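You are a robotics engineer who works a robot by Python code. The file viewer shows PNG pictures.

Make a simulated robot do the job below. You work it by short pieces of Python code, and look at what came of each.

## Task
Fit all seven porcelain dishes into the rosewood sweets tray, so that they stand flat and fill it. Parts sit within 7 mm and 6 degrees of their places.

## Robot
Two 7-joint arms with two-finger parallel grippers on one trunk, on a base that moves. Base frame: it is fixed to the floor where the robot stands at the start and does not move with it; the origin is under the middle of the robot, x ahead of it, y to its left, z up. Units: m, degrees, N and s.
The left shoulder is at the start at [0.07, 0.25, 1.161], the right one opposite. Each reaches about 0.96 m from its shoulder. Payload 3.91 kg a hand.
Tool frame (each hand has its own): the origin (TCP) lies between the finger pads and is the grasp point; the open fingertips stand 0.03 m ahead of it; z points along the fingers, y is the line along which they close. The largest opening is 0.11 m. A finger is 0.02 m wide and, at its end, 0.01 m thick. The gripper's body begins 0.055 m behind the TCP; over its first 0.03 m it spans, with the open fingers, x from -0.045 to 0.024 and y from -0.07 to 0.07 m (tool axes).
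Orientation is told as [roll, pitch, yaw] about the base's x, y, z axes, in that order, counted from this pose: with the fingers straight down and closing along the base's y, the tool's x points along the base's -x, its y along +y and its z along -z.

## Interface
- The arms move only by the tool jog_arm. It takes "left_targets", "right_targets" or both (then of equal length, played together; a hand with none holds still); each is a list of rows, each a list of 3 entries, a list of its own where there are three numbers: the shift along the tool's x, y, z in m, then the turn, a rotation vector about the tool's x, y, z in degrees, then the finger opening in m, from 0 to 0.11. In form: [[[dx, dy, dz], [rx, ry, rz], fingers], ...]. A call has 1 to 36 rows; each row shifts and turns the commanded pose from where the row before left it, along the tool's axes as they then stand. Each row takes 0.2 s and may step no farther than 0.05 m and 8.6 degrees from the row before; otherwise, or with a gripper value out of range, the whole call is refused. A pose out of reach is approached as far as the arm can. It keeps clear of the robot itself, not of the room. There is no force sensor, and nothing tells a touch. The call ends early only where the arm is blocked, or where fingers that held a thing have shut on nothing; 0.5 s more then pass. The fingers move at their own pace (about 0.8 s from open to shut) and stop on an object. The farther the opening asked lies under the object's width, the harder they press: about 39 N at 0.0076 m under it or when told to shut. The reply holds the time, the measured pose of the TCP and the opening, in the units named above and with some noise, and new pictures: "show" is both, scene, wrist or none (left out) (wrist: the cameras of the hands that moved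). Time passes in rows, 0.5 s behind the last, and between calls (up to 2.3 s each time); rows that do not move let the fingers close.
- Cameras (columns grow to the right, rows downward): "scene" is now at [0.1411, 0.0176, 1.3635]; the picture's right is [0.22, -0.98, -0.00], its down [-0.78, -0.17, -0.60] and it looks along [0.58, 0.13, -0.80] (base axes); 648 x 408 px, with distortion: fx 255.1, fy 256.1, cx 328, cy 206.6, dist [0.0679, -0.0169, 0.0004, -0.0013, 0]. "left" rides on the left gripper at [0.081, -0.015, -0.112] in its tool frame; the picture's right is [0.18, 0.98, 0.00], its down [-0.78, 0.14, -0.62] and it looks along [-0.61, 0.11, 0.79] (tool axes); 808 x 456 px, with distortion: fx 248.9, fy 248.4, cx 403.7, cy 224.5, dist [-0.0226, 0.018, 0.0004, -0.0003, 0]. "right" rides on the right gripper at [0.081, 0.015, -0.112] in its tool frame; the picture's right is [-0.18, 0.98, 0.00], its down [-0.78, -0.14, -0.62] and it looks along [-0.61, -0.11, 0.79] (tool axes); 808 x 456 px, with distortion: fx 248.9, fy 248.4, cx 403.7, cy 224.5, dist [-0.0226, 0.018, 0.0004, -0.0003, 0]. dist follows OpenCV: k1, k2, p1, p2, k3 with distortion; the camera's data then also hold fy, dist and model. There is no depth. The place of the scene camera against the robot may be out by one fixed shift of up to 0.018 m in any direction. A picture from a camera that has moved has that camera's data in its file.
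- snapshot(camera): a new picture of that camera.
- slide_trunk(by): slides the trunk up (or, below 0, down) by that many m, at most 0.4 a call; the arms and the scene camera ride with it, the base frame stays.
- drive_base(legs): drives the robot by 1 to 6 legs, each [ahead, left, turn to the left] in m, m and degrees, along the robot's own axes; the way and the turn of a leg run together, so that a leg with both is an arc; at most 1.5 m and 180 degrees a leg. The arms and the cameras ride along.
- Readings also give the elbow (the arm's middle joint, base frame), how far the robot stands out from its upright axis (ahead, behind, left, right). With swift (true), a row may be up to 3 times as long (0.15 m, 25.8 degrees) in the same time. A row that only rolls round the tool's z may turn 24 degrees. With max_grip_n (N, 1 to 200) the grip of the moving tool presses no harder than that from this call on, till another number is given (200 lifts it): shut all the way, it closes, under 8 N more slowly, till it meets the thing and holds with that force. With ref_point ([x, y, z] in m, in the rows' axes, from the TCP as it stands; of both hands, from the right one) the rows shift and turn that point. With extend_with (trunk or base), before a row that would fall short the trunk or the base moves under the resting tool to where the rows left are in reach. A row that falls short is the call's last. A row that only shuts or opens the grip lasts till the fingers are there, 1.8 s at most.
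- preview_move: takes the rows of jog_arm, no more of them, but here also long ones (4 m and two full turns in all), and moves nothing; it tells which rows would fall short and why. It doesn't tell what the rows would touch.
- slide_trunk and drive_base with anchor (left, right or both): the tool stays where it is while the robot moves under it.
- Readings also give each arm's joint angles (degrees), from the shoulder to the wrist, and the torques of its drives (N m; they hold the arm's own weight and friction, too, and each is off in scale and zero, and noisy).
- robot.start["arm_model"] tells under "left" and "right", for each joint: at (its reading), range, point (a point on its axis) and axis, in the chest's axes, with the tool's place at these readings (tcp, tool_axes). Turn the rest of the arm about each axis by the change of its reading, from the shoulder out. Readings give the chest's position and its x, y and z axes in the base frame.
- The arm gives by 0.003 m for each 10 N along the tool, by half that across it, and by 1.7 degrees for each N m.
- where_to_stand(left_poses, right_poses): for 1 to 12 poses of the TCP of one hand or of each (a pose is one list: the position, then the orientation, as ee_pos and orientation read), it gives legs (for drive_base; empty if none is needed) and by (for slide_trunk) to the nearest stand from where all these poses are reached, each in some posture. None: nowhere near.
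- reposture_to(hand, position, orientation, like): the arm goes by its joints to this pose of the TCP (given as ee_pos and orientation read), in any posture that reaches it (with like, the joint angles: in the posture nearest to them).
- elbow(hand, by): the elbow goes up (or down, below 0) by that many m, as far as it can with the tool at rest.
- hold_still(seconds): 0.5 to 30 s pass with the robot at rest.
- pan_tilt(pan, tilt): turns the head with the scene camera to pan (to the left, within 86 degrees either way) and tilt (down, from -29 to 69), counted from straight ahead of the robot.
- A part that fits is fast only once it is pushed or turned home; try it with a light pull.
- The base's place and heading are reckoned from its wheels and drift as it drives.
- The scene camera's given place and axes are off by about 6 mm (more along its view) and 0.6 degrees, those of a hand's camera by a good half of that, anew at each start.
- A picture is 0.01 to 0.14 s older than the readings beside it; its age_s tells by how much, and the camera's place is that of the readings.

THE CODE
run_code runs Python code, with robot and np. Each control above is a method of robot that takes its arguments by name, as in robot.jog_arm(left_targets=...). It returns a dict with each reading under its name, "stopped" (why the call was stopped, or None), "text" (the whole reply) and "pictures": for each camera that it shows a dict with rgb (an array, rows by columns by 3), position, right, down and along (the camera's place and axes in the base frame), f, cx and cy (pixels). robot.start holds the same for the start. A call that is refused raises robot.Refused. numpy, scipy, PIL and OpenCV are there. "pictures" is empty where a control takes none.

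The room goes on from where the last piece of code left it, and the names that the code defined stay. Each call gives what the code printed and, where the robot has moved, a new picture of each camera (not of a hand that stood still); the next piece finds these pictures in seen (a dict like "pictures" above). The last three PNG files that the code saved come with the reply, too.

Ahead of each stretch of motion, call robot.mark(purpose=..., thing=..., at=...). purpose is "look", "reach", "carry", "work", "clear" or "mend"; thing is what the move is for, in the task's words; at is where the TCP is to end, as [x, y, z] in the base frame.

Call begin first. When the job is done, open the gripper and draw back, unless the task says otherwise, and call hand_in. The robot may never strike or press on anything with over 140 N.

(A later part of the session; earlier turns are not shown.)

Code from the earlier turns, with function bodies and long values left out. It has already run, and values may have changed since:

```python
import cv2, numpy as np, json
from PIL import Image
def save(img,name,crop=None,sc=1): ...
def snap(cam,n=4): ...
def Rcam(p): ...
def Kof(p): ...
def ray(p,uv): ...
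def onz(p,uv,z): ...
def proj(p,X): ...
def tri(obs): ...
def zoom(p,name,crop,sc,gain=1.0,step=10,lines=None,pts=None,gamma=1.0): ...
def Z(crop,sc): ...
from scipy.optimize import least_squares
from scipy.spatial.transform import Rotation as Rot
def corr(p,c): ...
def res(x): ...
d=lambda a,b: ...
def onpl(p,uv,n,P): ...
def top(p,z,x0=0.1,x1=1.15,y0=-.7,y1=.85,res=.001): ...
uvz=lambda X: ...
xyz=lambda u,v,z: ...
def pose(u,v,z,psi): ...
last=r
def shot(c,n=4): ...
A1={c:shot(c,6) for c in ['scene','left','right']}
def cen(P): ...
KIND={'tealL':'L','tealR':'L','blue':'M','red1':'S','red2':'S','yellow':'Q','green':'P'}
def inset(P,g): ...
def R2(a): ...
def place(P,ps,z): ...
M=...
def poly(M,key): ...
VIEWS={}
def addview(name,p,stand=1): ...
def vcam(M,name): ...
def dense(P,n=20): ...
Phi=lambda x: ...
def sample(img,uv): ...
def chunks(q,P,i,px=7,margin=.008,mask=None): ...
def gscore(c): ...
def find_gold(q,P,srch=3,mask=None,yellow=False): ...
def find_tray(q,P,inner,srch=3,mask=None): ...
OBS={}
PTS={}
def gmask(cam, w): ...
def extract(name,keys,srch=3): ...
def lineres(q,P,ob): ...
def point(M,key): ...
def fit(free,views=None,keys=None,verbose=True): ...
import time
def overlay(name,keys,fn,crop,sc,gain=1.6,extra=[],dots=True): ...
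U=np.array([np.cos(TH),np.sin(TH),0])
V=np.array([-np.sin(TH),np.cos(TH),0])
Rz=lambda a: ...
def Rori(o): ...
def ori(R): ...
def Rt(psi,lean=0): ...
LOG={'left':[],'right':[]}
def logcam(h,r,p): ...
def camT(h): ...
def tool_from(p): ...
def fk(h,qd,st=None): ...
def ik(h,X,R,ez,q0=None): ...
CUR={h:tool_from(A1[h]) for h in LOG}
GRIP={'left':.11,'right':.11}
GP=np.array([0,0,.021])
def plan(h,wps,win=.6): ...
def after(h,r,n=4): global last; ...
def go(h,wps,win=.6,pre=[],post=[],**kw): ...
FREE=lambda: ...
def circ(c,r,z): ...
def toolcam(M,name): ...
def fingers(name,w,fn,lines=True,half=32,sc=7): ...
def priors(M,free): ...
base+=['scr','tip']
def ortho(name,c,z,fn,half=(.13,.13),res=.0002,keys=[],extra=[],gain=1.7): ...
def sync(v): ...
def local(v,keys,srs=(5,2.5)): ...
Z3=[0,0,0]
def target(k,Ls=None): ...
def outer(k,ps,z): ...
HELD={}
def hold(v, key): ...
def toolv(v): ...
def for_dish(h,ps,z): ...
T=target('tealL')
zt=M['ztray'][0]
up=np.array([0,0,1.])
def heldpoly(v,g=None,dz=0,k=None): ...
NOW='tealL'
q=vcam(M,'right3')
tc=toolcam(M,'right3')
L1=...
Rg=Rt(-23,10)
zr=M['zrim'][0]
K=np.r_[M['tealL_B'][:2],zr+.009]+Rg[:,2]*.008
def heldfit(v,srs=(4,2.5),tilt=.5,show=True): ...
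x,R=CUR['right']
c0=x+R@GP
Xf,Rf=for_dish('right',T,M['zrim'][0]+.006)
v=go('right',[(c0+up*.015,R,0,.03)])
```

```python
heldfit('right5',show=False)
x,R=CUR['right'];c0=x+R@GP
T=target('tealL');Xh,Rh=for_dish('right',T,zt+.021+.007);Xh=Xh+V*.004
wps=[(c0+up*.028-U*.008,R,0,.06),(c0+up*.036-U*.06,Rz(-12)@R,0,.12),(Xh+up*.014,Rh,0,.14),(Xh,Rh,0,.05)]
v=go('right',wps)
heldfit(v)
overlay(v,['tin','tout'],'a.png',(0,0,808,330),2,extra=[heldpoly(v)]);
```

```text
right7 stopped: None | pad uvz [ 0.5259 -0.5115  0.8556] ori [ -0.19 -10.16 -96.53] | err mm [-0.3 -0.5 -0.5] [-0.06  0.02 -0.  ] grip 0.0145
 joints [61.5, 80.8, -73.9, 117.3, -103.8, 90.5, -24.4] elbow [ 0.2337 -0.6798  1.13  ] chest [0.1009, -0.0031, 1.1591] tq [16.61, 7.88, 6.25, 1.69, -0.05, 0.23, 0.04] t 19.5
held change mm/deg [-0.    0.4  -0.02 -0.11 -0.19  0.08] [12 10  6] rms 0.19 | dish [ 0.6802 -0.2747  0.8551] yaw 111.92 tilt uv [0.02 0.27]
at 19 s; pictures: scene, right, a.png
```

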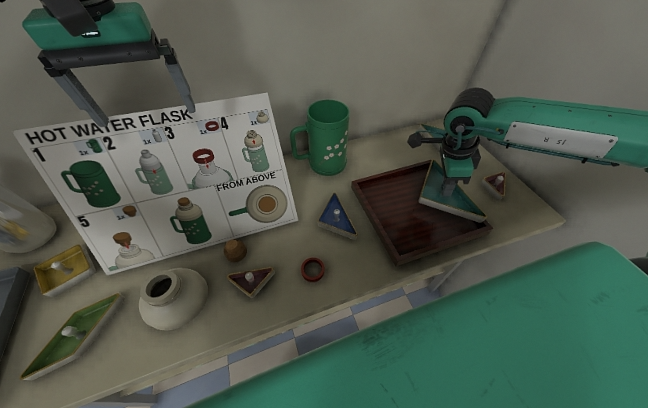

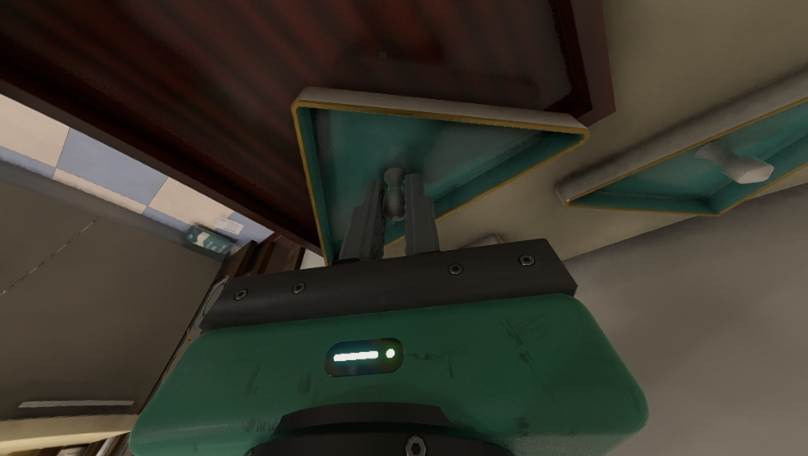

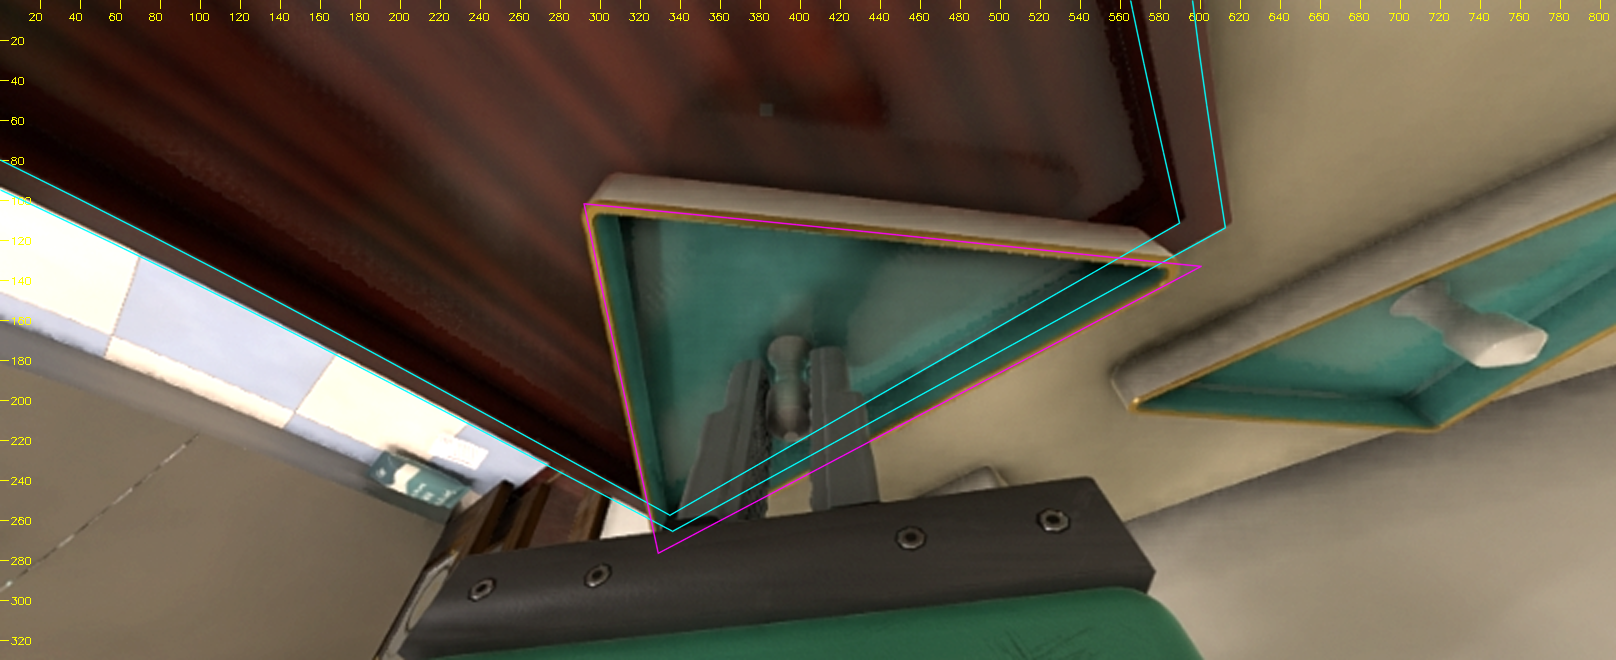

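```python
def maskheld(v):
    q=vcam(M,v);P=np.r_[heldpoly(v,M['g'][0]-.0015),heldpoly(v,M['g'][0]-.0015,-.021)];m=np.zeros((456,808),np.uint8)
    cv2.fillConvexPoly(m,cv2.convexHull(np.round(proj(q,P)).astype(np.int32)),1);return (cv2.dilate(m,np.ones((9,9),np.uint8))>0)|q['mask']
def extract_bg(v,keys,sr):
    m0=VIEWS[v]['mask'];VIEWS[v].setdefault('mask2',maskheld(v));VIEWS[v]['mask']=VIEWS[v]['mask2'];extract(v,keys,sr);VIEWS[v]['mask']=m0
extract_bg('right7',['tin','tout','tealR'],6)
for vv in ['right5','right6']: extract(vv,['tin','tout','tealR'],3)
OBS.pop(('right5','tealL_G'),None)
FREE=lambda:base+['L','g','zrim','tealL_B']+list(KIND)+['V'+v for v in VIEWS]
t0=time.time();fit(FREE(),verbose=2);print(time.time()-t0)
q=vcam(M,'right7')
zoom(q,'a.png',(520,0,640,150),8,1.5,10,gamma=.5)
zoom(VIEWS['right4'],'b.png',(120,0,380,130),6,1.5,10,gamma=.5)
overlay('right7',['tin','tout','tealR'],'c.png',(0,0,808,330),2,extra=[heldpoly('right7')]);
```

```text
drift [-0.0016 -0.0016  0.5354] +- [0.0008 0.0013 0.0916]
Cleft [-1.4  0.9  6.1] [ 0.04 -0.13  0.05] +- [0.2 0.4 0.7] [0.1  0.07 0.07]
Cright [ 5.  -0.  -2.6] [-0.09 -0.06  0.01] +- [0.2 0.4 0.7] [0.07 0.06 0.06]
tray [ 0.6534 -0.2055 21.9979] +- [0.0004 0.0004 0.0917]
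ztray [0.8269] +- [0.0009]
tin [0.2342] +- [0.0004]
tout [0.2555] +- [0.0004]
zknob [0.837] +- [0.001]
scr [ 0.023   0.0251  0.0458 -0.0632] +- [0.0005 0.0002 0.0004 0.0008]
tip [0.0098 0.0007 0.03  ] +- [0.0001 0.0002 0.0006]
L [0.2362] +- [0.0015]
g [0.0032] +- [0.0002]
zrim [0.8216] +- [0.0009]
tealL_B [   0.9046   -0.1668 -152.4986] +- [0.0007 0.0004 0.179 ]
tealL [   0.9127   -0.1652 -152.6643] +- [0.0006 0.0004 0.1391]
tealR [  0.9178  -0.3502 -68.193 ] +- [0.0006 0.0006 0.1221]
blue [  0.6105   0.0009 112.9673] +- [0.0005 0.0005 0.187 ]
red1 [ 0.7396 -0.4398 68.1463] +- [0.0006 0.0007 0.4228]
red2 [   0.4405    0.1818 -167.5711] +- [0.0007 0.0009 0.3673]
yellow [ 0.4564  0.5746 44.93  ] +- [0.0011 0.0015 0.9056]
green [  0.3351   0.4734 -12.9507] +- [0.001  0.0011 0.4266]
Vscene0 [ 6.8 14.5  8.3] [-0.33  0.39  0.04] +- [2.2 2.5 1.2] [0.2  0.14 0.09]
Vscene1 [ 5.7 12.1  8.8] [-0.47  0.55  0.03] +- [1.9 2.5 1.1] [0.21 0.12 0.09]
Vleft0 [ 0.  -0.4  0.7] [ 0.01 -0.02 -0.  ] +- [0.5 0.5 0.5] [0.07 0.06 0.07]
Vleft1 [-0.1  0.3 -0.6] [ 0.02 -0.02 -0.04] +- [0.5 0.5 0.5] [0.07 0.06 0.06]
Vright0 [-0.  -0.3  0.3] [ 0.03 -0.   -0.03] +- [0.5 0.5 0.5] [0.07 0.06 0.07]
Vright1 [ 0.4  0.7 -0.4] [ 0.04  0.06 -0.01] +- [0.5 0.5 0.4] [0.06 0.06 0.06]
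Vright2 [ 0.2 -0.  -0. ] [-0.02  0.01  0.  ] +- [0.4 0.4 0.4] [0.06 0.06 0.06]
Vright3 [0.2 0.1 0.2] [-0.02  0.04  0.  ] +- [0.4 0.4 0.4] [0.07 0.06 0.07]
Vright4 [-0.1 -0.2 -0.2] [-0.03 -0.08 -0.03] +- [0.4 0.4 0.4] [0.06 0.06 0.07]
Vright5 [ 0.3 -0.4  0.1] [-0.01  0.    0.04] +- [0.4 0.4 0.5] [0.07 0.07 0.07]
Vright6 [-0.4  0.6 -0.2] [-0.02 -0.02 -0.03] +- [0.4 0.4 0.5] [0.07 0.07 0.07]
Vright7 [0.1 0.2 0.4] [-0.03  0.    0.07] +- [0.5 0.4 0.5] [0.07 0.06 0.06]
scene0 {'tin': (10, 0.06), 'tout': (12, 0.07), 'red1': (6, 0.48), 'red2': (10, 0.63), 'yellow': (11, 0.17)}
scene1 {'tin': (11, 0.06), 'tout': (12, 0.04), 'red1': (5, 0.26), 'red2': (13, 0.11), 'yellow': (16, 0.17), 'green': (3, 0.03)}
left0 {'tin': (27, 0.06), 'tout': (20, 0.02), 'blue': (27, 0.11), 'red1': (16, 0.19), 'tealR': (5, 0.27), 'red2': (11, 0.24)}
left1 {'tin': (5, 0.02), 'green': (12, 0.21), 'blue': (7, 0.08)}
right0 {'tin': (10, 0.05), 'tout': (12, 0.02), 'blue': (17, 0.28), 'red1': (6, 0.21)}
right1 {'tin': (36, 0.11), 'tout': (14, 0.08), 'tealL': (27, 0.2), 'tealR': (10, 0.09), 'blue': (25, 0.14), 'red1': (15, 0.24)}
right2 {'tealL': (27, 0.06), 'tealR': (36, 0.22)}
right3 {'tealR': (27, 0.25)}
right4 {'tin': (9, 0.08), 'tout': (4, 0.11), 'tealR': (30, 0.14), 'tealL_B': (26, 0.06)}
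right5 {'tout': (1, 0.38), 'tealR': (26, 0.14)}
right6 {'tout': (2, 0.05), 'tealR': (23, 0.14)}
right7 {'tin': (18, 0.09), 'tout': (12, 0.07), 'tealR': (36, 0.14)}
10.633468389511108
at 19 s; pictures: a.png, b.png, c.png
```

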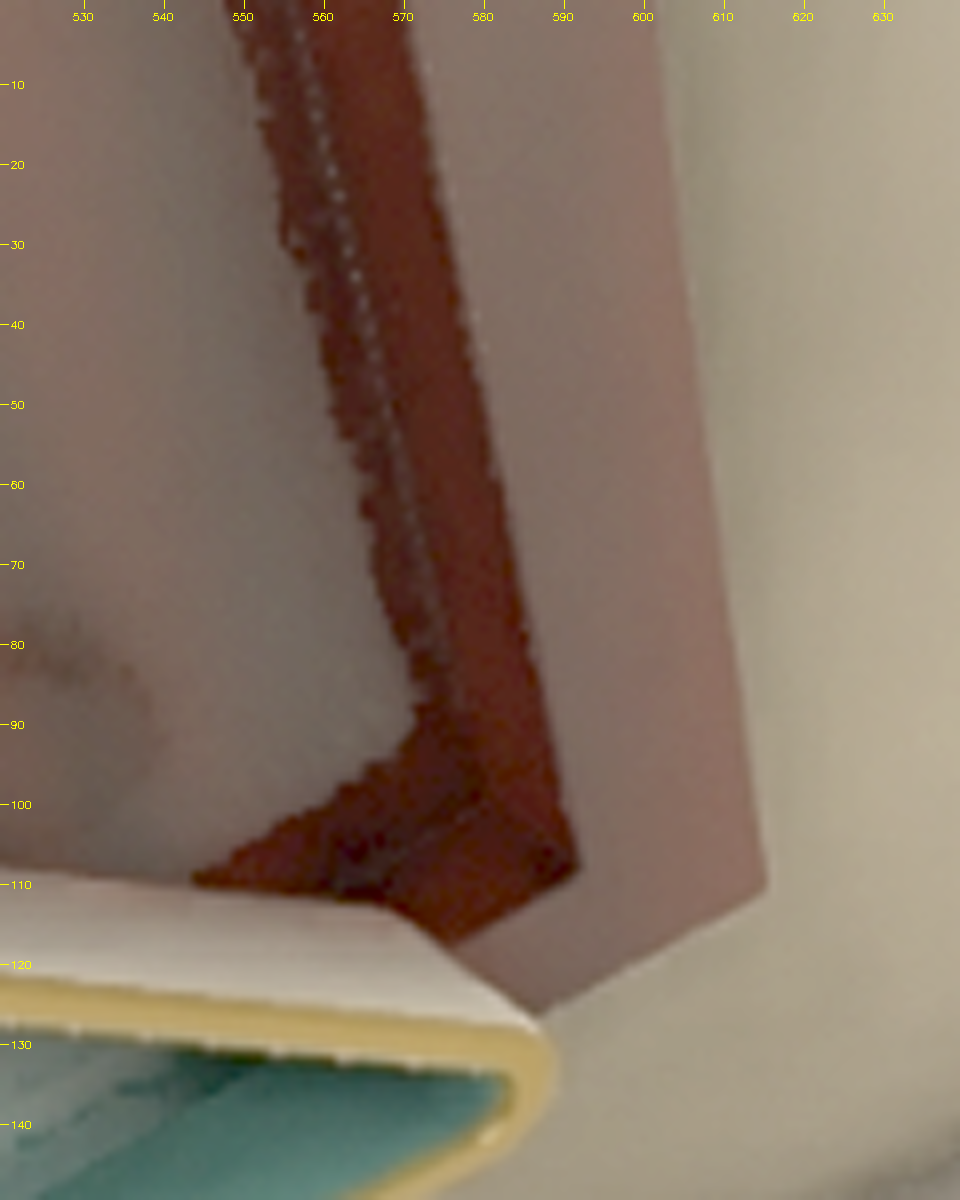

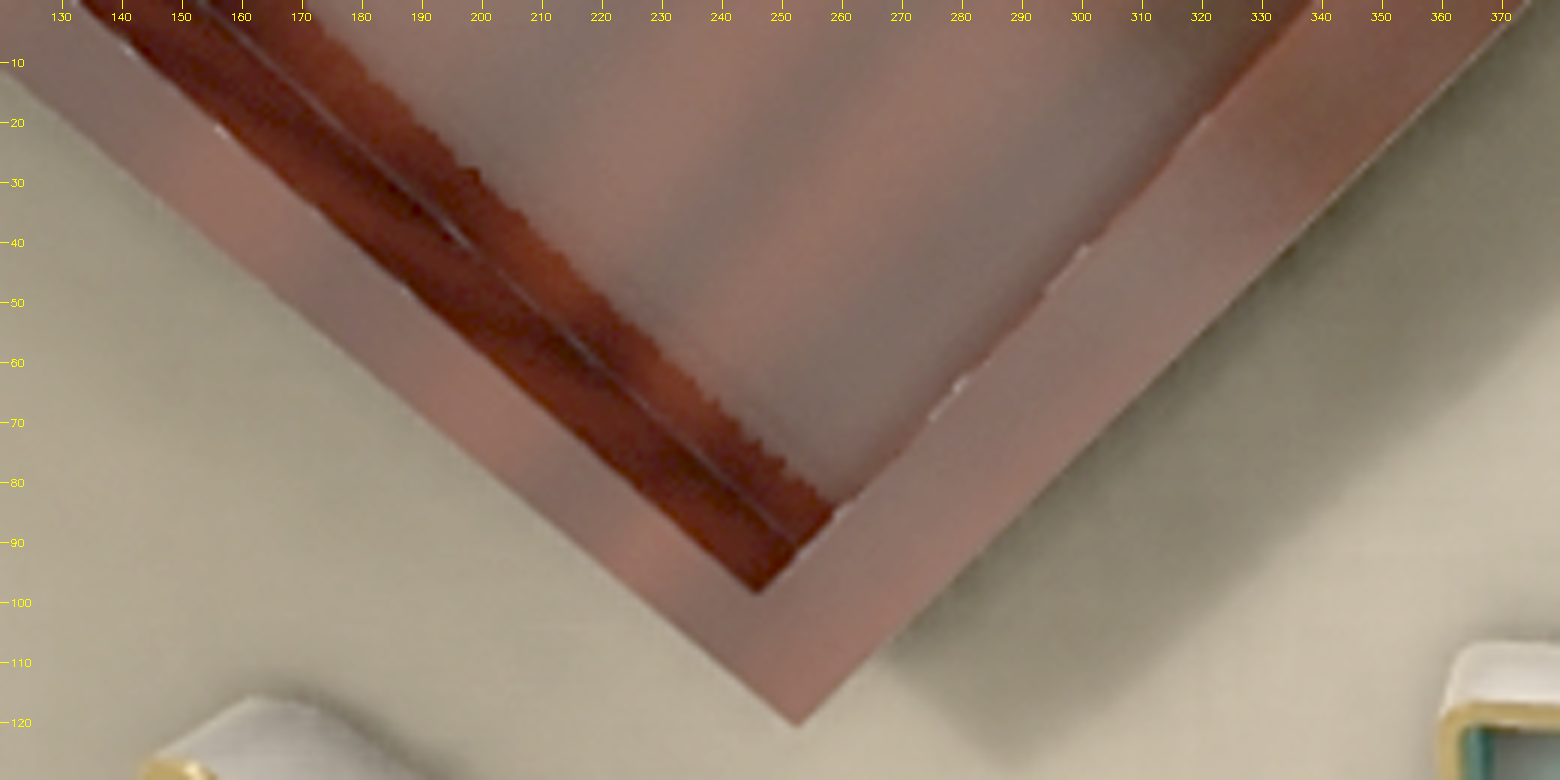

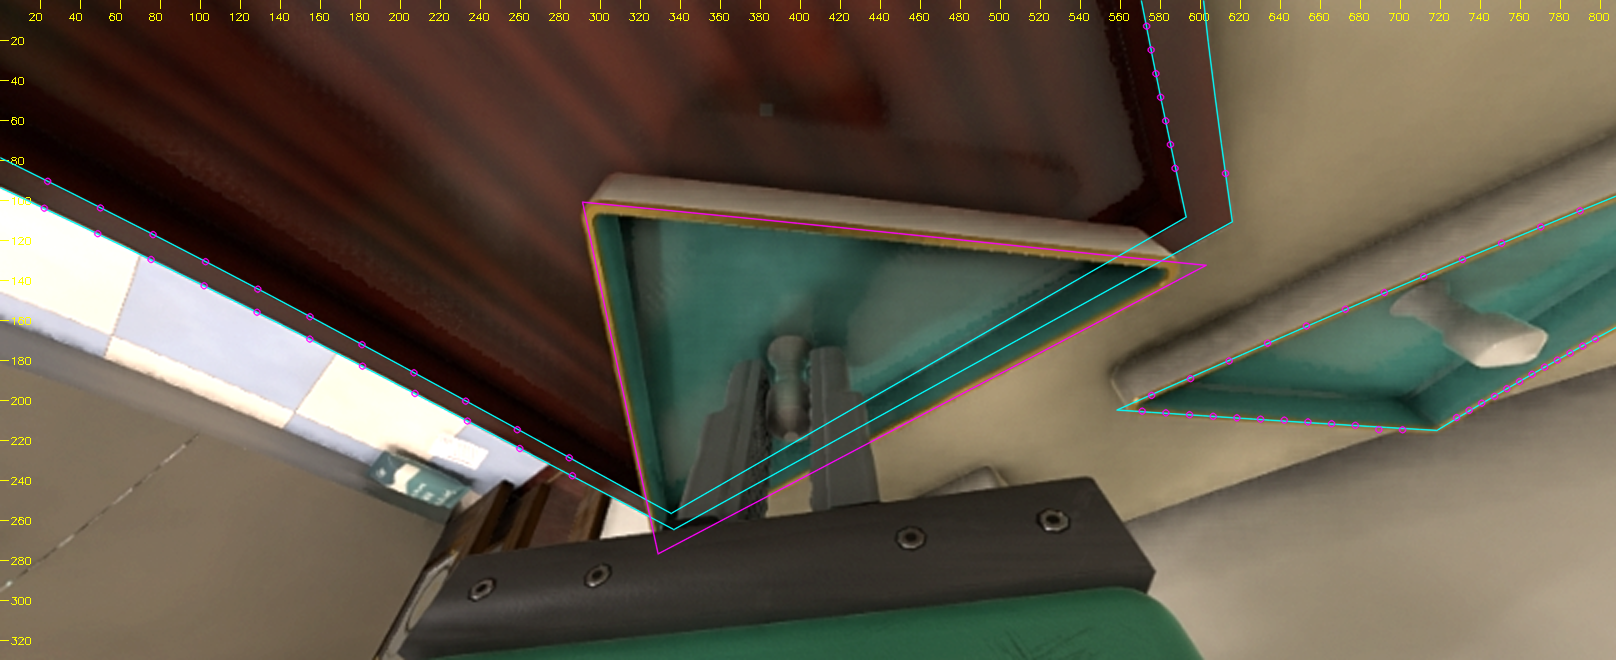

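```python
def onwall(v,uv,P,i):
    q=vcam(M,v);a,b=P[i],P[(i+1)%len(P)];n=np.cross(b-a,up);return onpl(q,np.array(uv,float),n,a)
z4=Z((120,0),6);z7=Z((520,0),8)
print('floor',[onwall('right4',z4(*u),poly(M,'tin'),0)[2].round(4) for u in[(320,108),(460,237),(790,538)]],[onwall('right7',z7(*u),poly(M,'tin'),1)[2].round(4) for u in[(318,103),(356,275),(416,537)]])
local('right5',['tealL_G']);Po=outer('tealL',M['tealL_G'],M['zrim'][0]);z5=Z((200,40),4)
print('dish bottom',[onwall('right5',z5(*u),Po,0)[2].round(4) for u in[(600,202),(1000,244),(1400,287)]])
print('tealR bottom',[onwall('right2',np.array(u)/3-.33,outer('tealR',M['tealR'],.82),2)[2].round(4) for u in[(400,200),(700,465)]])
print('tray bottom',onwall('right5',(148,72),poly(M,'tout'),1)[2])
OBS.pop(('right5','tealL_G'),None)
PTS['right7',('tin',1)]=z7(582,869);PTS['right7',('tout',1)]=z7(769,888);PTS['right4',('tin',1)]=z4(756,596);PTS['right4',('tout',1)]=z4(797,728)
print(proj(vcam(M,'right7'),[poly(M,'tin')[1],poly(M,'tout')[1]]),PTS['right7',('tin',1)],PTS['right7',('tout',1)])
ps,z=heldfit('right7');print(uvz(np.r_[ps[:2]-target('tealL')[:2],0]),ps[2]-target('tealL')[2])
q=vcam(M,'right5');zoom(q,'a.png',(0,0,400,280),4,1.3,20,gamma=.6,lines=[proj(q,dense(outer('tealR',M['tealR'],.8016))),proj(q,dense(outer('tealL',M['tealL_G'],.8016))),proj(q,np.linspace(*(poly(M,'tout')[1:3]*[1,1,0]+[0,0,.8016]),40)[:16])]);
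```

```text
floor [np.float64(0.8129), np.float64(0.8131), np.float64(0.813)] [np.float64(0.8121), np.float64(0.8118), np.float64(0.8112)]
tealL_G [   0.9045   -0.1676 -152.3984] 28 [12 10  6] rms 0.17
dish bottom [np.float64(0.8044), np.float64(0.8042), np.float64(0.8038)]
tealR bottom [np.float64(0.8017), np.float64(0.8019)]
tray bottom 0.7983313565067204
[[592.5817 108.076 ]
 [615.6982 110.3967]] [592.3125 108.1875] [615.6875 110.5625]
held change mm/deg [-0.55 -0.34  1.07  0.03 -0.06  0.02] [12 10  6] rms 0.2 | dish [ 0.6798 -0.2759  0.8541] yaw 111.85 tilt uv [0.05 0.37]
[-0.0019  0.0026  0.    ] -0.14438484915865502
at 19 s; pictures: a.png
```

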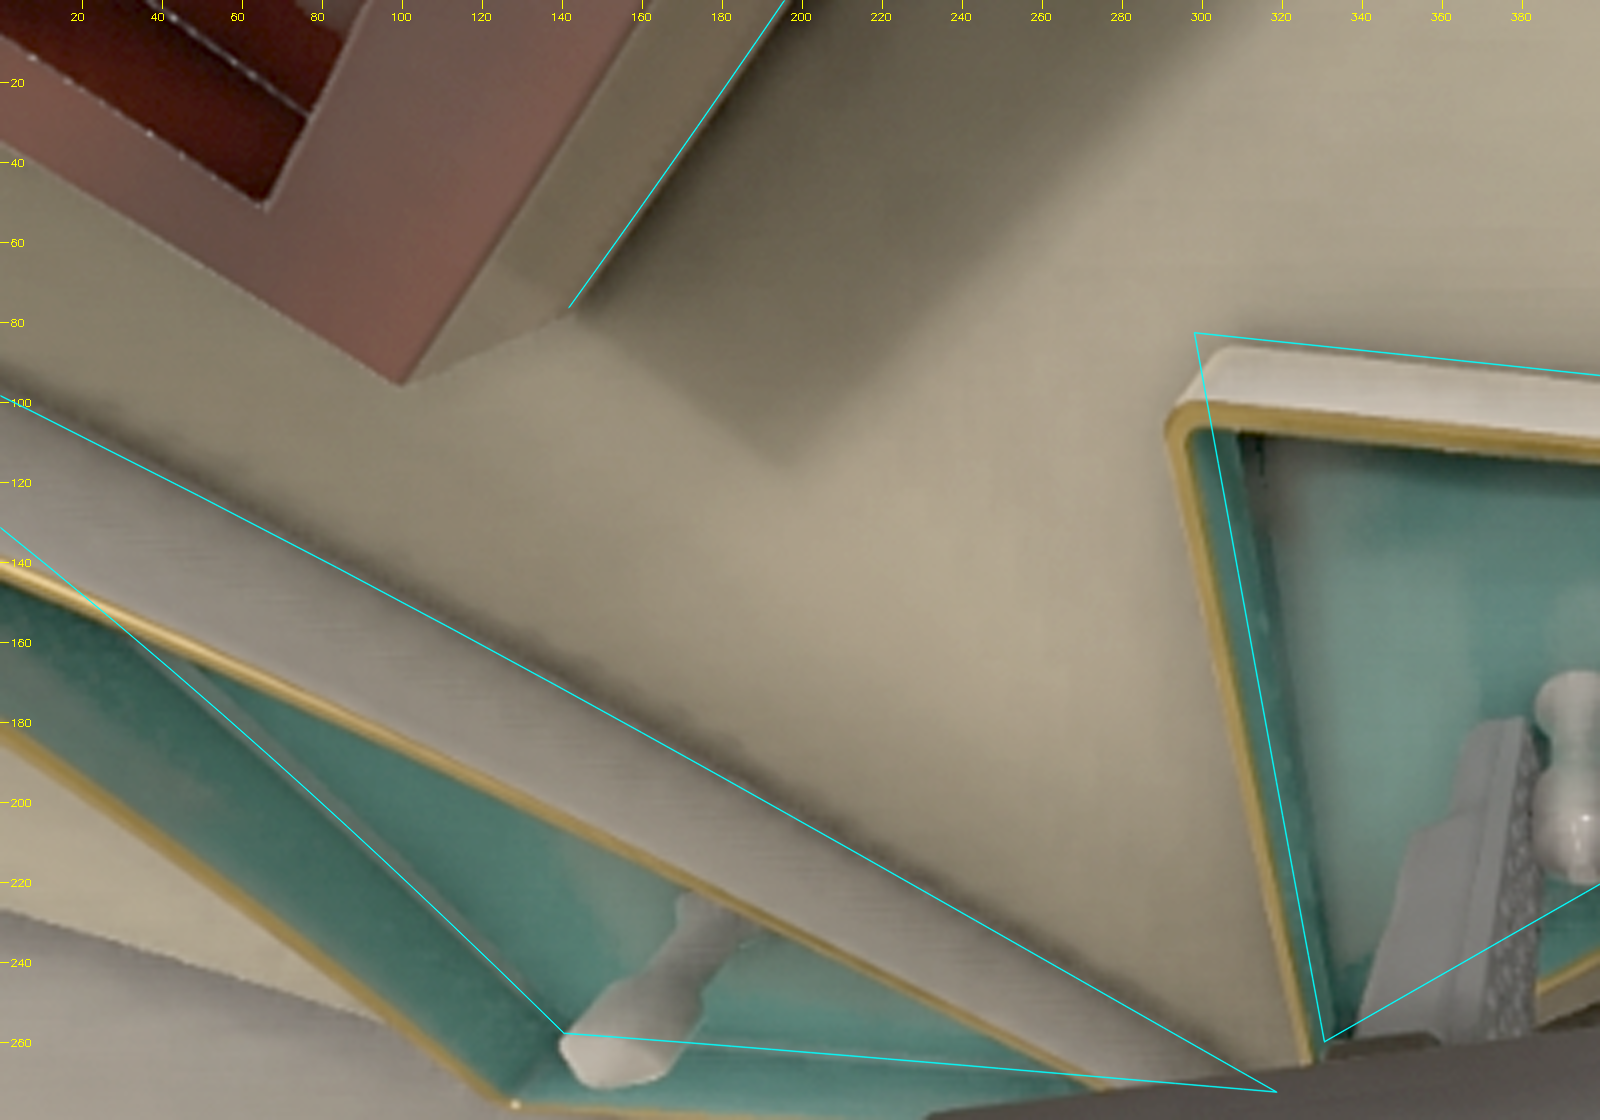

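```python
print(onwall('right5',Z((0,0),4)(240,66),poly(M,'tin'),0)[2])
M['zrimT']=M['zrim']+.012
def lower(v,T,zT,speed=.03,frac=.8,via=.25,**kw):
    h=VIEWS[v]['cam'];ps,z=heldfit(v,show=False);x,R=CUR[h];c0=x+R@GP
    dl=np.r_[T[:2]-ps[:2],0];da=(T[2]-ps[2]+180)%360-180;Rn=Rz(da)@R;print('correct uv mm',(uvz(dl)*1000).round(1),'deg',round(da,2),'dz',round(zT-z,4))
    return go(h,[(c0+dl*frac+up*(zT-z)*via,Rn,0,speed*.7),(c0+dl+up*(zT-z),Rn,0,speed)],win=.4,**kw)
def report(v,k):
    ps,z=heldfit(v);T=target(k);print('off target uv mm',(uvz(np.r_[ps[:2]-T[:2],0])*1000).round(1),'deg',round((ps[2]-T[2]+180)%360-180,2),'z-zrimT',round(z-M['zrimT'][0],4));return ps
v=lower('right7',target('tealL')+np.r_[-V[:2]*.0003,0],M['zrimT'][0]-.0003,frac=.3)
extract_bg(v,['tin','tout','tealR'],4);fit(['V'+v],[v],verbose=2)
ps=report(v,'tealL')
overlay(v,['tin','tout','tealR'],'c.png',(0,0,808,330),2,extra=[heldpoly(v)]);
```

```text
0.813437940951051
correct uv mm [ 1.9 -2.9  0. ] deg 0.13 dz -0.0207
right8 stopped: None | pad uvz [ 0.5258 -0.5147  0.8381] ori [ -0.14 -10.14 -96.42] | err mm [-2.2 -1.6  2.8] [-0.04 -0.03 -0.02] grip 0.0145
 joints [59.9, 80.4, -74.7, 116.1, -105.2, 88.3, -24.7] elbow [ 0.2351 -0.6781  1.1212] chest [0.1001, -0.0016, 1.1604] tq [15.98, 7.41, 6.01, 1.36, 0.13, 0.2, -0.06] t 20.8
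Vright8 [ 0.7  0.1 -0.2] [-0.   -0.    0.09] +- [0.3 0.2 0.3] [0.07 0.05 0.04]
right8 {'tin': (18, 0.1), 'tout': (12, 0.12), 'tealR': (32, 0.18)}
held change mm/deg [-0.07 -0.19  0.46 -0.15  0.09  0.04] [12 10  6] rms 0.22 | dish [ 0.6813 -0.2787  0.8364] yaw 111.95 tilt uv [-0.23  0.39]
off target uv mm [-1.6 -0.5  0. ] deg -0.05 z-zrimT 0.0028
at 21 s; pictures: scene, right, c.png
```

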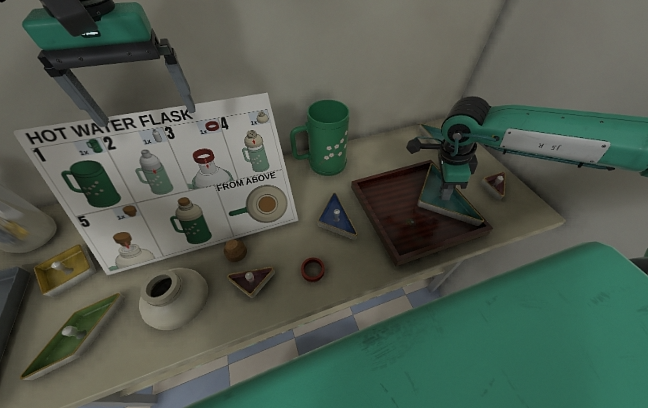

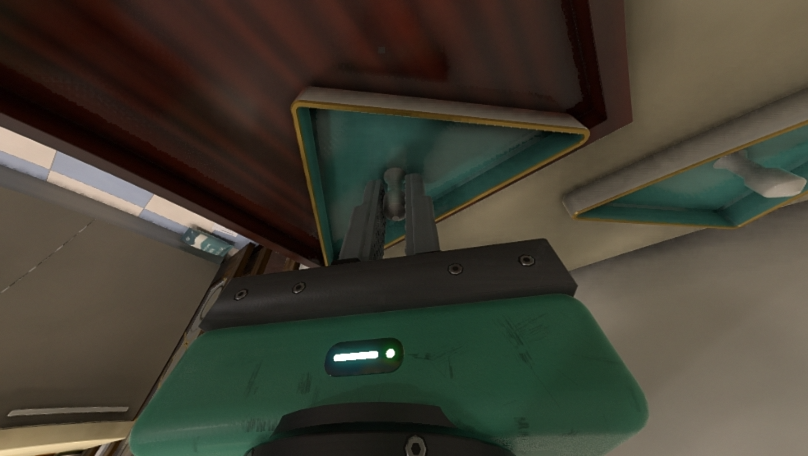

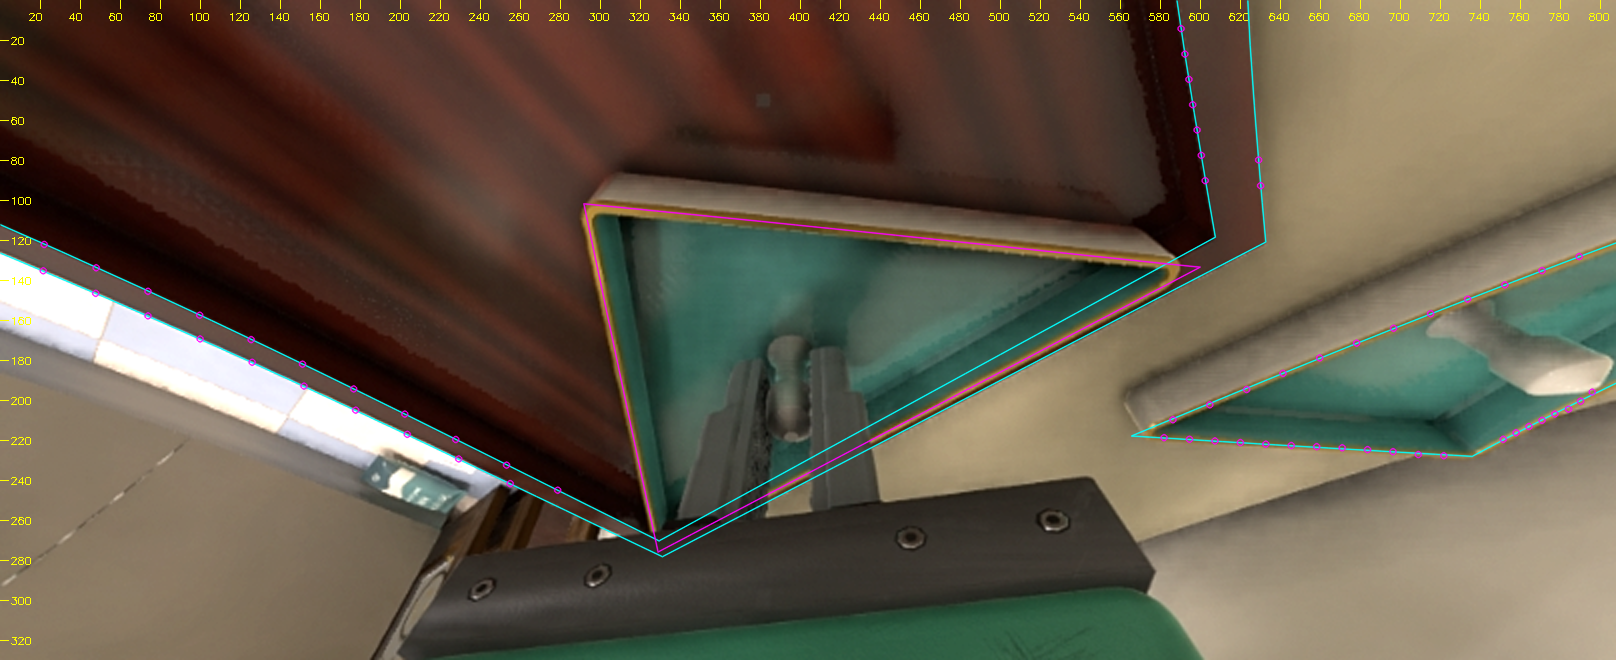

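```python
v=after('right',last);LOG['right'].pop()
extract_bg(v,['tin','tout','tealR'],4);fit(['V'+v],[v],verbose=2)
ps=report(v,'tealL')
sc=shot('scene',6);print(sc['position'],A1['scene']['position'])
zoom(sc,'a.png',(380,140,510,250),10,1.5,gamma=.7)
zoom(VIEWS[v],'b.png',(420,60,650,240),7,1.5,gamma=.6);
```

```text
right9 stopped: None | pad uvz [ 0.5257 -0.5147  0.8382] ori [ -0.14 -10.14 -96.43] | err mm [-2.2 -1.5  2.8] [-0.05 -0.03 -0.02] grip 0.0145
 joints [59.9, 80.4, -74.7, 116.1, -105.2, 88.3, -24.7] elbow [ 0.2351 -0.6781  1.1212] chest [0.1001, -0.0016, 1.1604] tq [15.98, 7.41, 6.01, 1.36, 0.13, 0.2, -0.06] t 20.8
Vright9 [ 0.7  0.1 -0.1] [-0.    0.01  0.08] +- [0.3 0.2 0.3] [0.07 0.05 0.04]
right9 {'tin': (18, 0.09), 'tout': (12, 0.12), 'tealR': (32, 0.19)}
held change mm/deg [-0.03 -0.09  0.1  -0.11 -0.14 -0.03] [12 10  6] rms 0.22 | dish [ 0.6812 -0.2788  0.8363] yaw 112.02 tilt uv [-0.26  0.56]
off target uv mm [-1.7 -0.6  0. ] deg 0.02 z-zrimT 0.0027
[0.2367 0.0202 1.3648] [0.2372 0.0208 1.3653]
at 21 s; pictures: a.png, b.png
```

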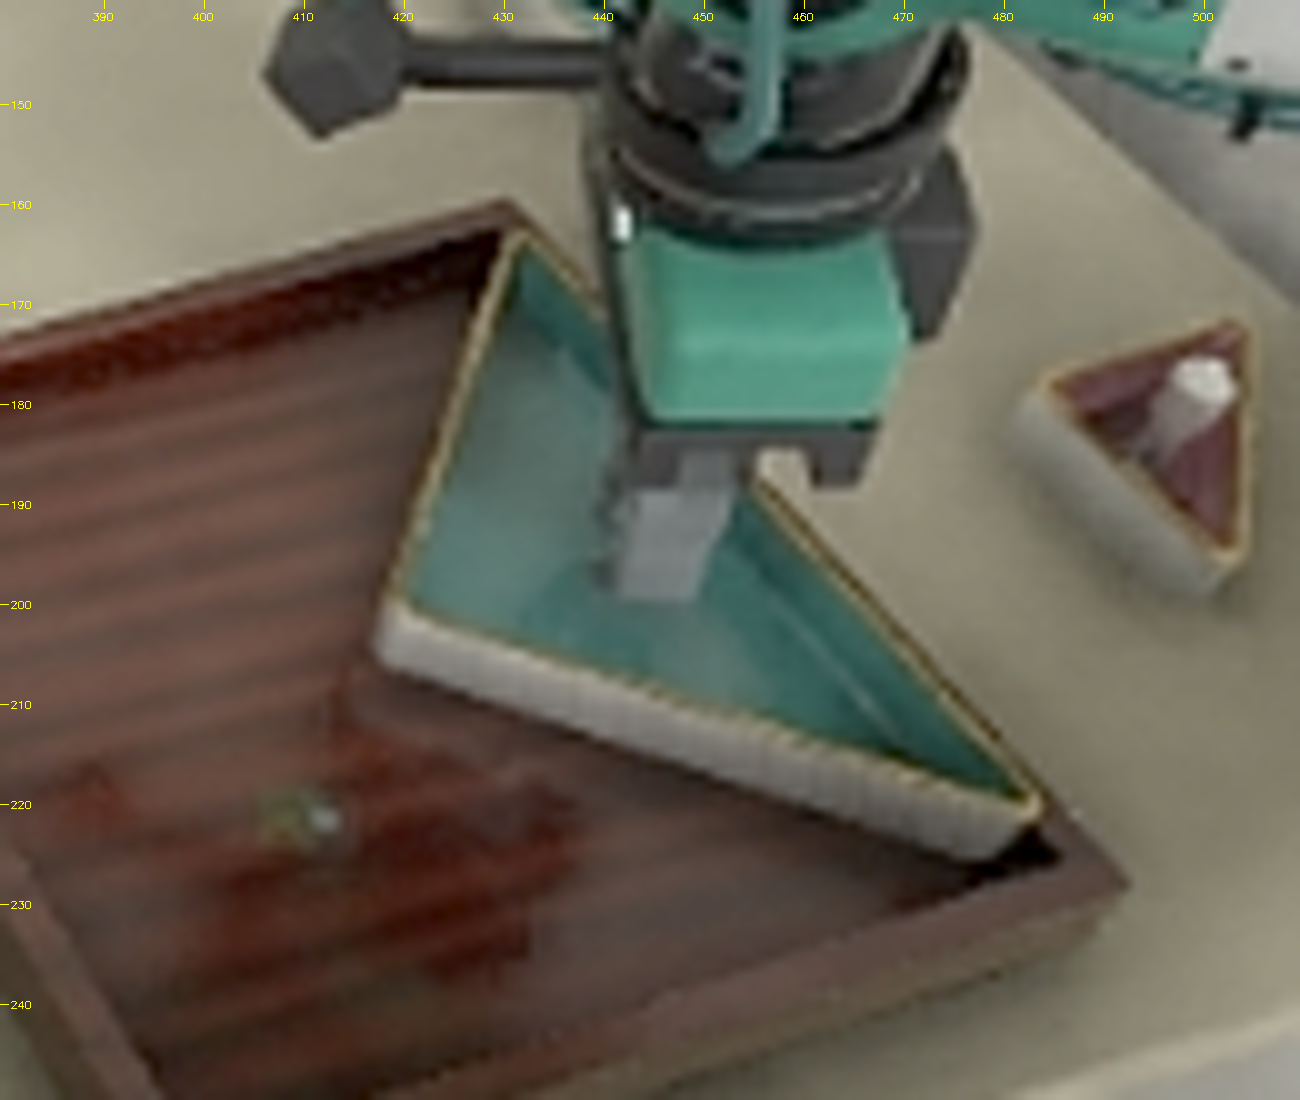

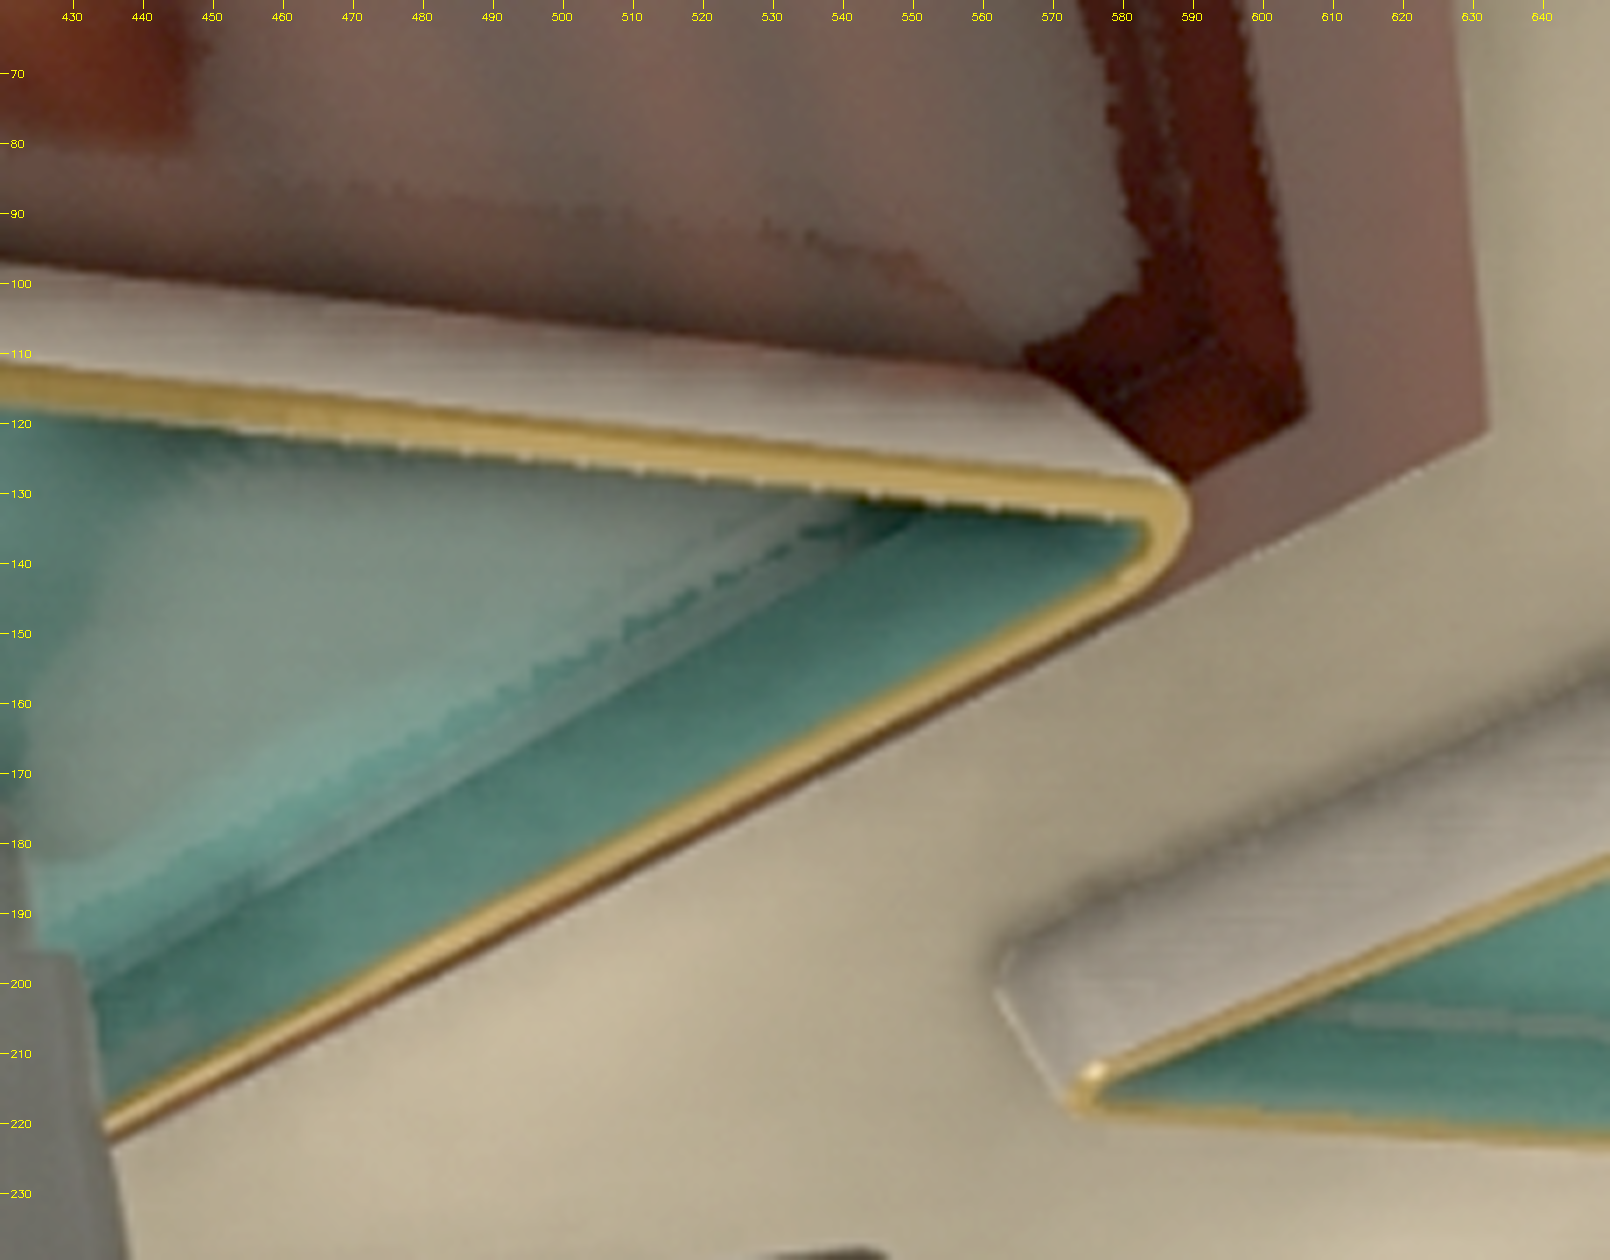

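```python
ANCH={}
def hold(v,key):
    x,R=toolv(v);h=VIEWS[v]['cam'];HELD[h]=ANCH[h]=(R.T@(np.r_[M[key][:2],M['zrim'][0]]-x),R.T@Rz(M[key][2]));print('held',HELD[h][0])
_hf=heldfit
def heldfit(v,srs=(4,2.5),tilt=.15,show=True):
    h=VIEWS[v]['cam'];HELD[h]=ANCH[h];return _hf(v,srs,tilt,show)
hold('right5','tealL_G')
ps=report('right9','tealL')
v=lower('right9',np.r_[target('tealL')[:2]-V[:2]*.0004,ps[2]],M['zrimT'][0]+.0002,speed=.01,frac=1,via=.3)
extract_bg(v,['tin','tout','tealR'],4);fit(['V'+v],[v],verbose=2)
ps=report(v,'tealL')
```

```text
held [ 0.0008 -0.0005  0.0229]
held change mm/deg [ 0.08  0.46 -0.36 -0.06  0.17  0.12] [12 10  6] rms 0.23 | dish [ 0.6815 -0.2787  0.8366] yaw 111.86 tilt uv [-0.08  0.13]
off target uv mm [-1.4 -0.6  0. ] deg -0.13 z-zrimT 0.0029
correct uv mm [1.4 0.2 0. ] deg 0.0 dz -0.0027
right10 stopped: None | pad uvz [ 0.5261 -0.5139  0.8379] ori [ -0.18 -10.15 -96.52] | err mm [-3.3 -1.4  5.3] [-0.05  0.01 -0.13] grip 0.0145
 joints [59.8, 80.1, -74.7, 115.8, -105.3, 88.4, -24.8] elbow [ 0.2345 -0.6793  1.1216] chest [0.0985, -0.0015, 1.1607] tq [12.53, 4.98, 4.54, 0.01, -0.26, -1.07, -0.02] t 21.8
Vright10 [ 1.   0.2 -0.4] [-0.01  0.08  0.1 ] +- [0.3 0.2 0.3] [0.07 0.05 0.04]
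right10 {'tin': (14, 0.16), 'tout': (11, 0.13), 'tealR': (31, 0.24)}
held change mm/deg [ 0.09  0.41 -0.32 -0.06  0.17  0.11] [12 10  6] rms 0.23 | dish [ 0.682  -0.2778  0.8366] yaw 111.8 tilt uv [-0.07  0.17]
off target uv mm [-0.5  0.   0. ] deg -0.2 z-zrimT 0.003
at 22 s; pictures: scene
```

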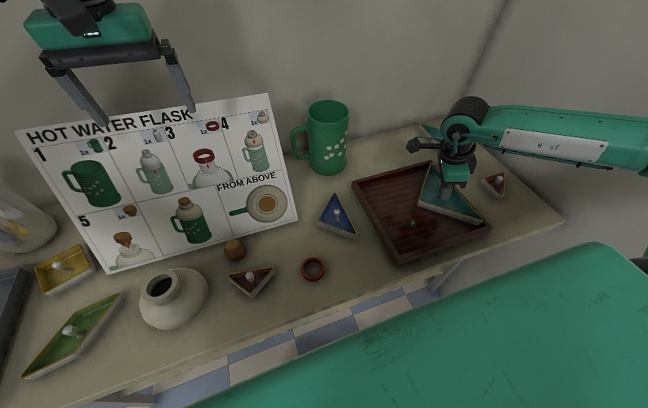

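```python
M['zrimT']=np.array([.8366])
def release(v,k,w=.032,rise=.045,dirn=None):
    h=VIEWS[v]['cam'];ps,z=heldfit(v,show=False);M[k+'_T']=ps.copy()
    xm,Rm=tool_from(VIEWS[v]);x,R=CUR[h];e=xm-x;pre=[]
    if np.linalg.norm(e)>.002 and e[2]>.0015:
        e=e*(1-.001/np.linalg.norm(e));pre=[[(R.T@e).tolist(),Z3,0.0],[Z3,Z3,0.0]];x=x+e;CUR[h]=(x,R)
    pre.append([Z3,Z3,w]);GRIP[h]=w
    d_=up if dirn is None else dirn
    robot.mark(purpose='clear',thing=NAME[k],at=(x+d_*rise).tolist())
    return go(h,[(x+R@GP+d_*rise,R,w,.09)],win=.4,pre=pre)
NAME={'tealL':'large teal porcelain dish','tealR':'second large teal porcelain dish','blue':'blue porcelain dish','red1':'small red porcelain dish','red2':'second small red porcelain dish','yellow':'square yellow porcelain dish','green':'green porcelain dish'}
v=release('right10','tealL')
def maskpolys(v,keys,dil=5):
    q=vcam(M,v);m=np.zeros(q['rgb'].shape[:2],np.uint8)
    for k in keys:
        z=M['zrimT' if k.endswith('_T') else 'zrim'][0];n=k.split('_')[0]
        for P in (np.r_[dense(outer(n,M[k],z)),dense(outer(n,M[k],z-.01))],np.r_[circ(M[k],.008,z+.02),circ(M[k],.008,z)]):
            c=(P-q['position'])@Rcam(q);P=P[(c[:,2]>.01)&(np.hypot(c[:,0],c[:,1])<2.5*c[:,2])]
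            if len(P)>2: cv2.fillConvexPoly(m,cv2.convexHull(np.round(proj(q,P)).astype(np.int32)),1)
    return cv2.dilate(m,np.ones((dil,dil),np.uint8))>0
PLACED=['tealL_T']
def extract_all(v,others=[],sr=3,held=False):
    p=VIEWS[v];m0=p['mask']
    if held and 'mask2' not in p: p['mask2']=maskheld(v)
    m=p['mask2'] if held else m0
    p['mask']=m|maskpolys(v,PLACED);extract(v,['tin','tout']+others,sr)
    p['mask']=m;extract(v,PLACED,sr);p['mask']=m0
extract_all(v,['tealR'],4);fit(['V'+v,'tealL_T','zrimT'],[v],verbose=2)
print(uvz(np.r_[M['tealL_T'][:2]-target('tealL')[:2],0]))
overlay(v,['tin','tout','tealR','tealL_T'],'c.png',(0,0,808,330),2);
```

```text
right11 stopped: None | pad uvz [ 0.5253 -0.5135  0.8814] ori [ -0.24 -10.13 -96.59] | err mm [-1.4 -0.2 -0.7] [-0.02  0.07 -0.2 ] grip 0.0324
 joints [62.8, 81.5, -71.3, 118.0, -101.6, 93.7, -25.1] elbow [ 0.2295 -0.6815  1.131 ] chest [0.1004, -0.0019, 1.1605] tq [16.01, 7.51, 6.05, 0.48, -0.01, 0.25, 0.03] t 23.9
Vright11 [ 0.3  0.2 -1.5] [-0.01  0.05  0.02] +- [0.2 0.2 0.2] [0.06 0.04 0.03]
tealL_T [  0.6815  -0.2771 111.7527] +- [0.0002 0.0003 0.1117]
zrimT [0.8367] +- [0.0003]
right11 {'tin': (16, 0.07), 'tout': (17, 0.11), 'tealR': (36, 0.12), 'tealL_T': (28, 0.08)}
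[-0.0007  0.0008  0.    ]
at 24 s; pictures: scene, right, c.png
```

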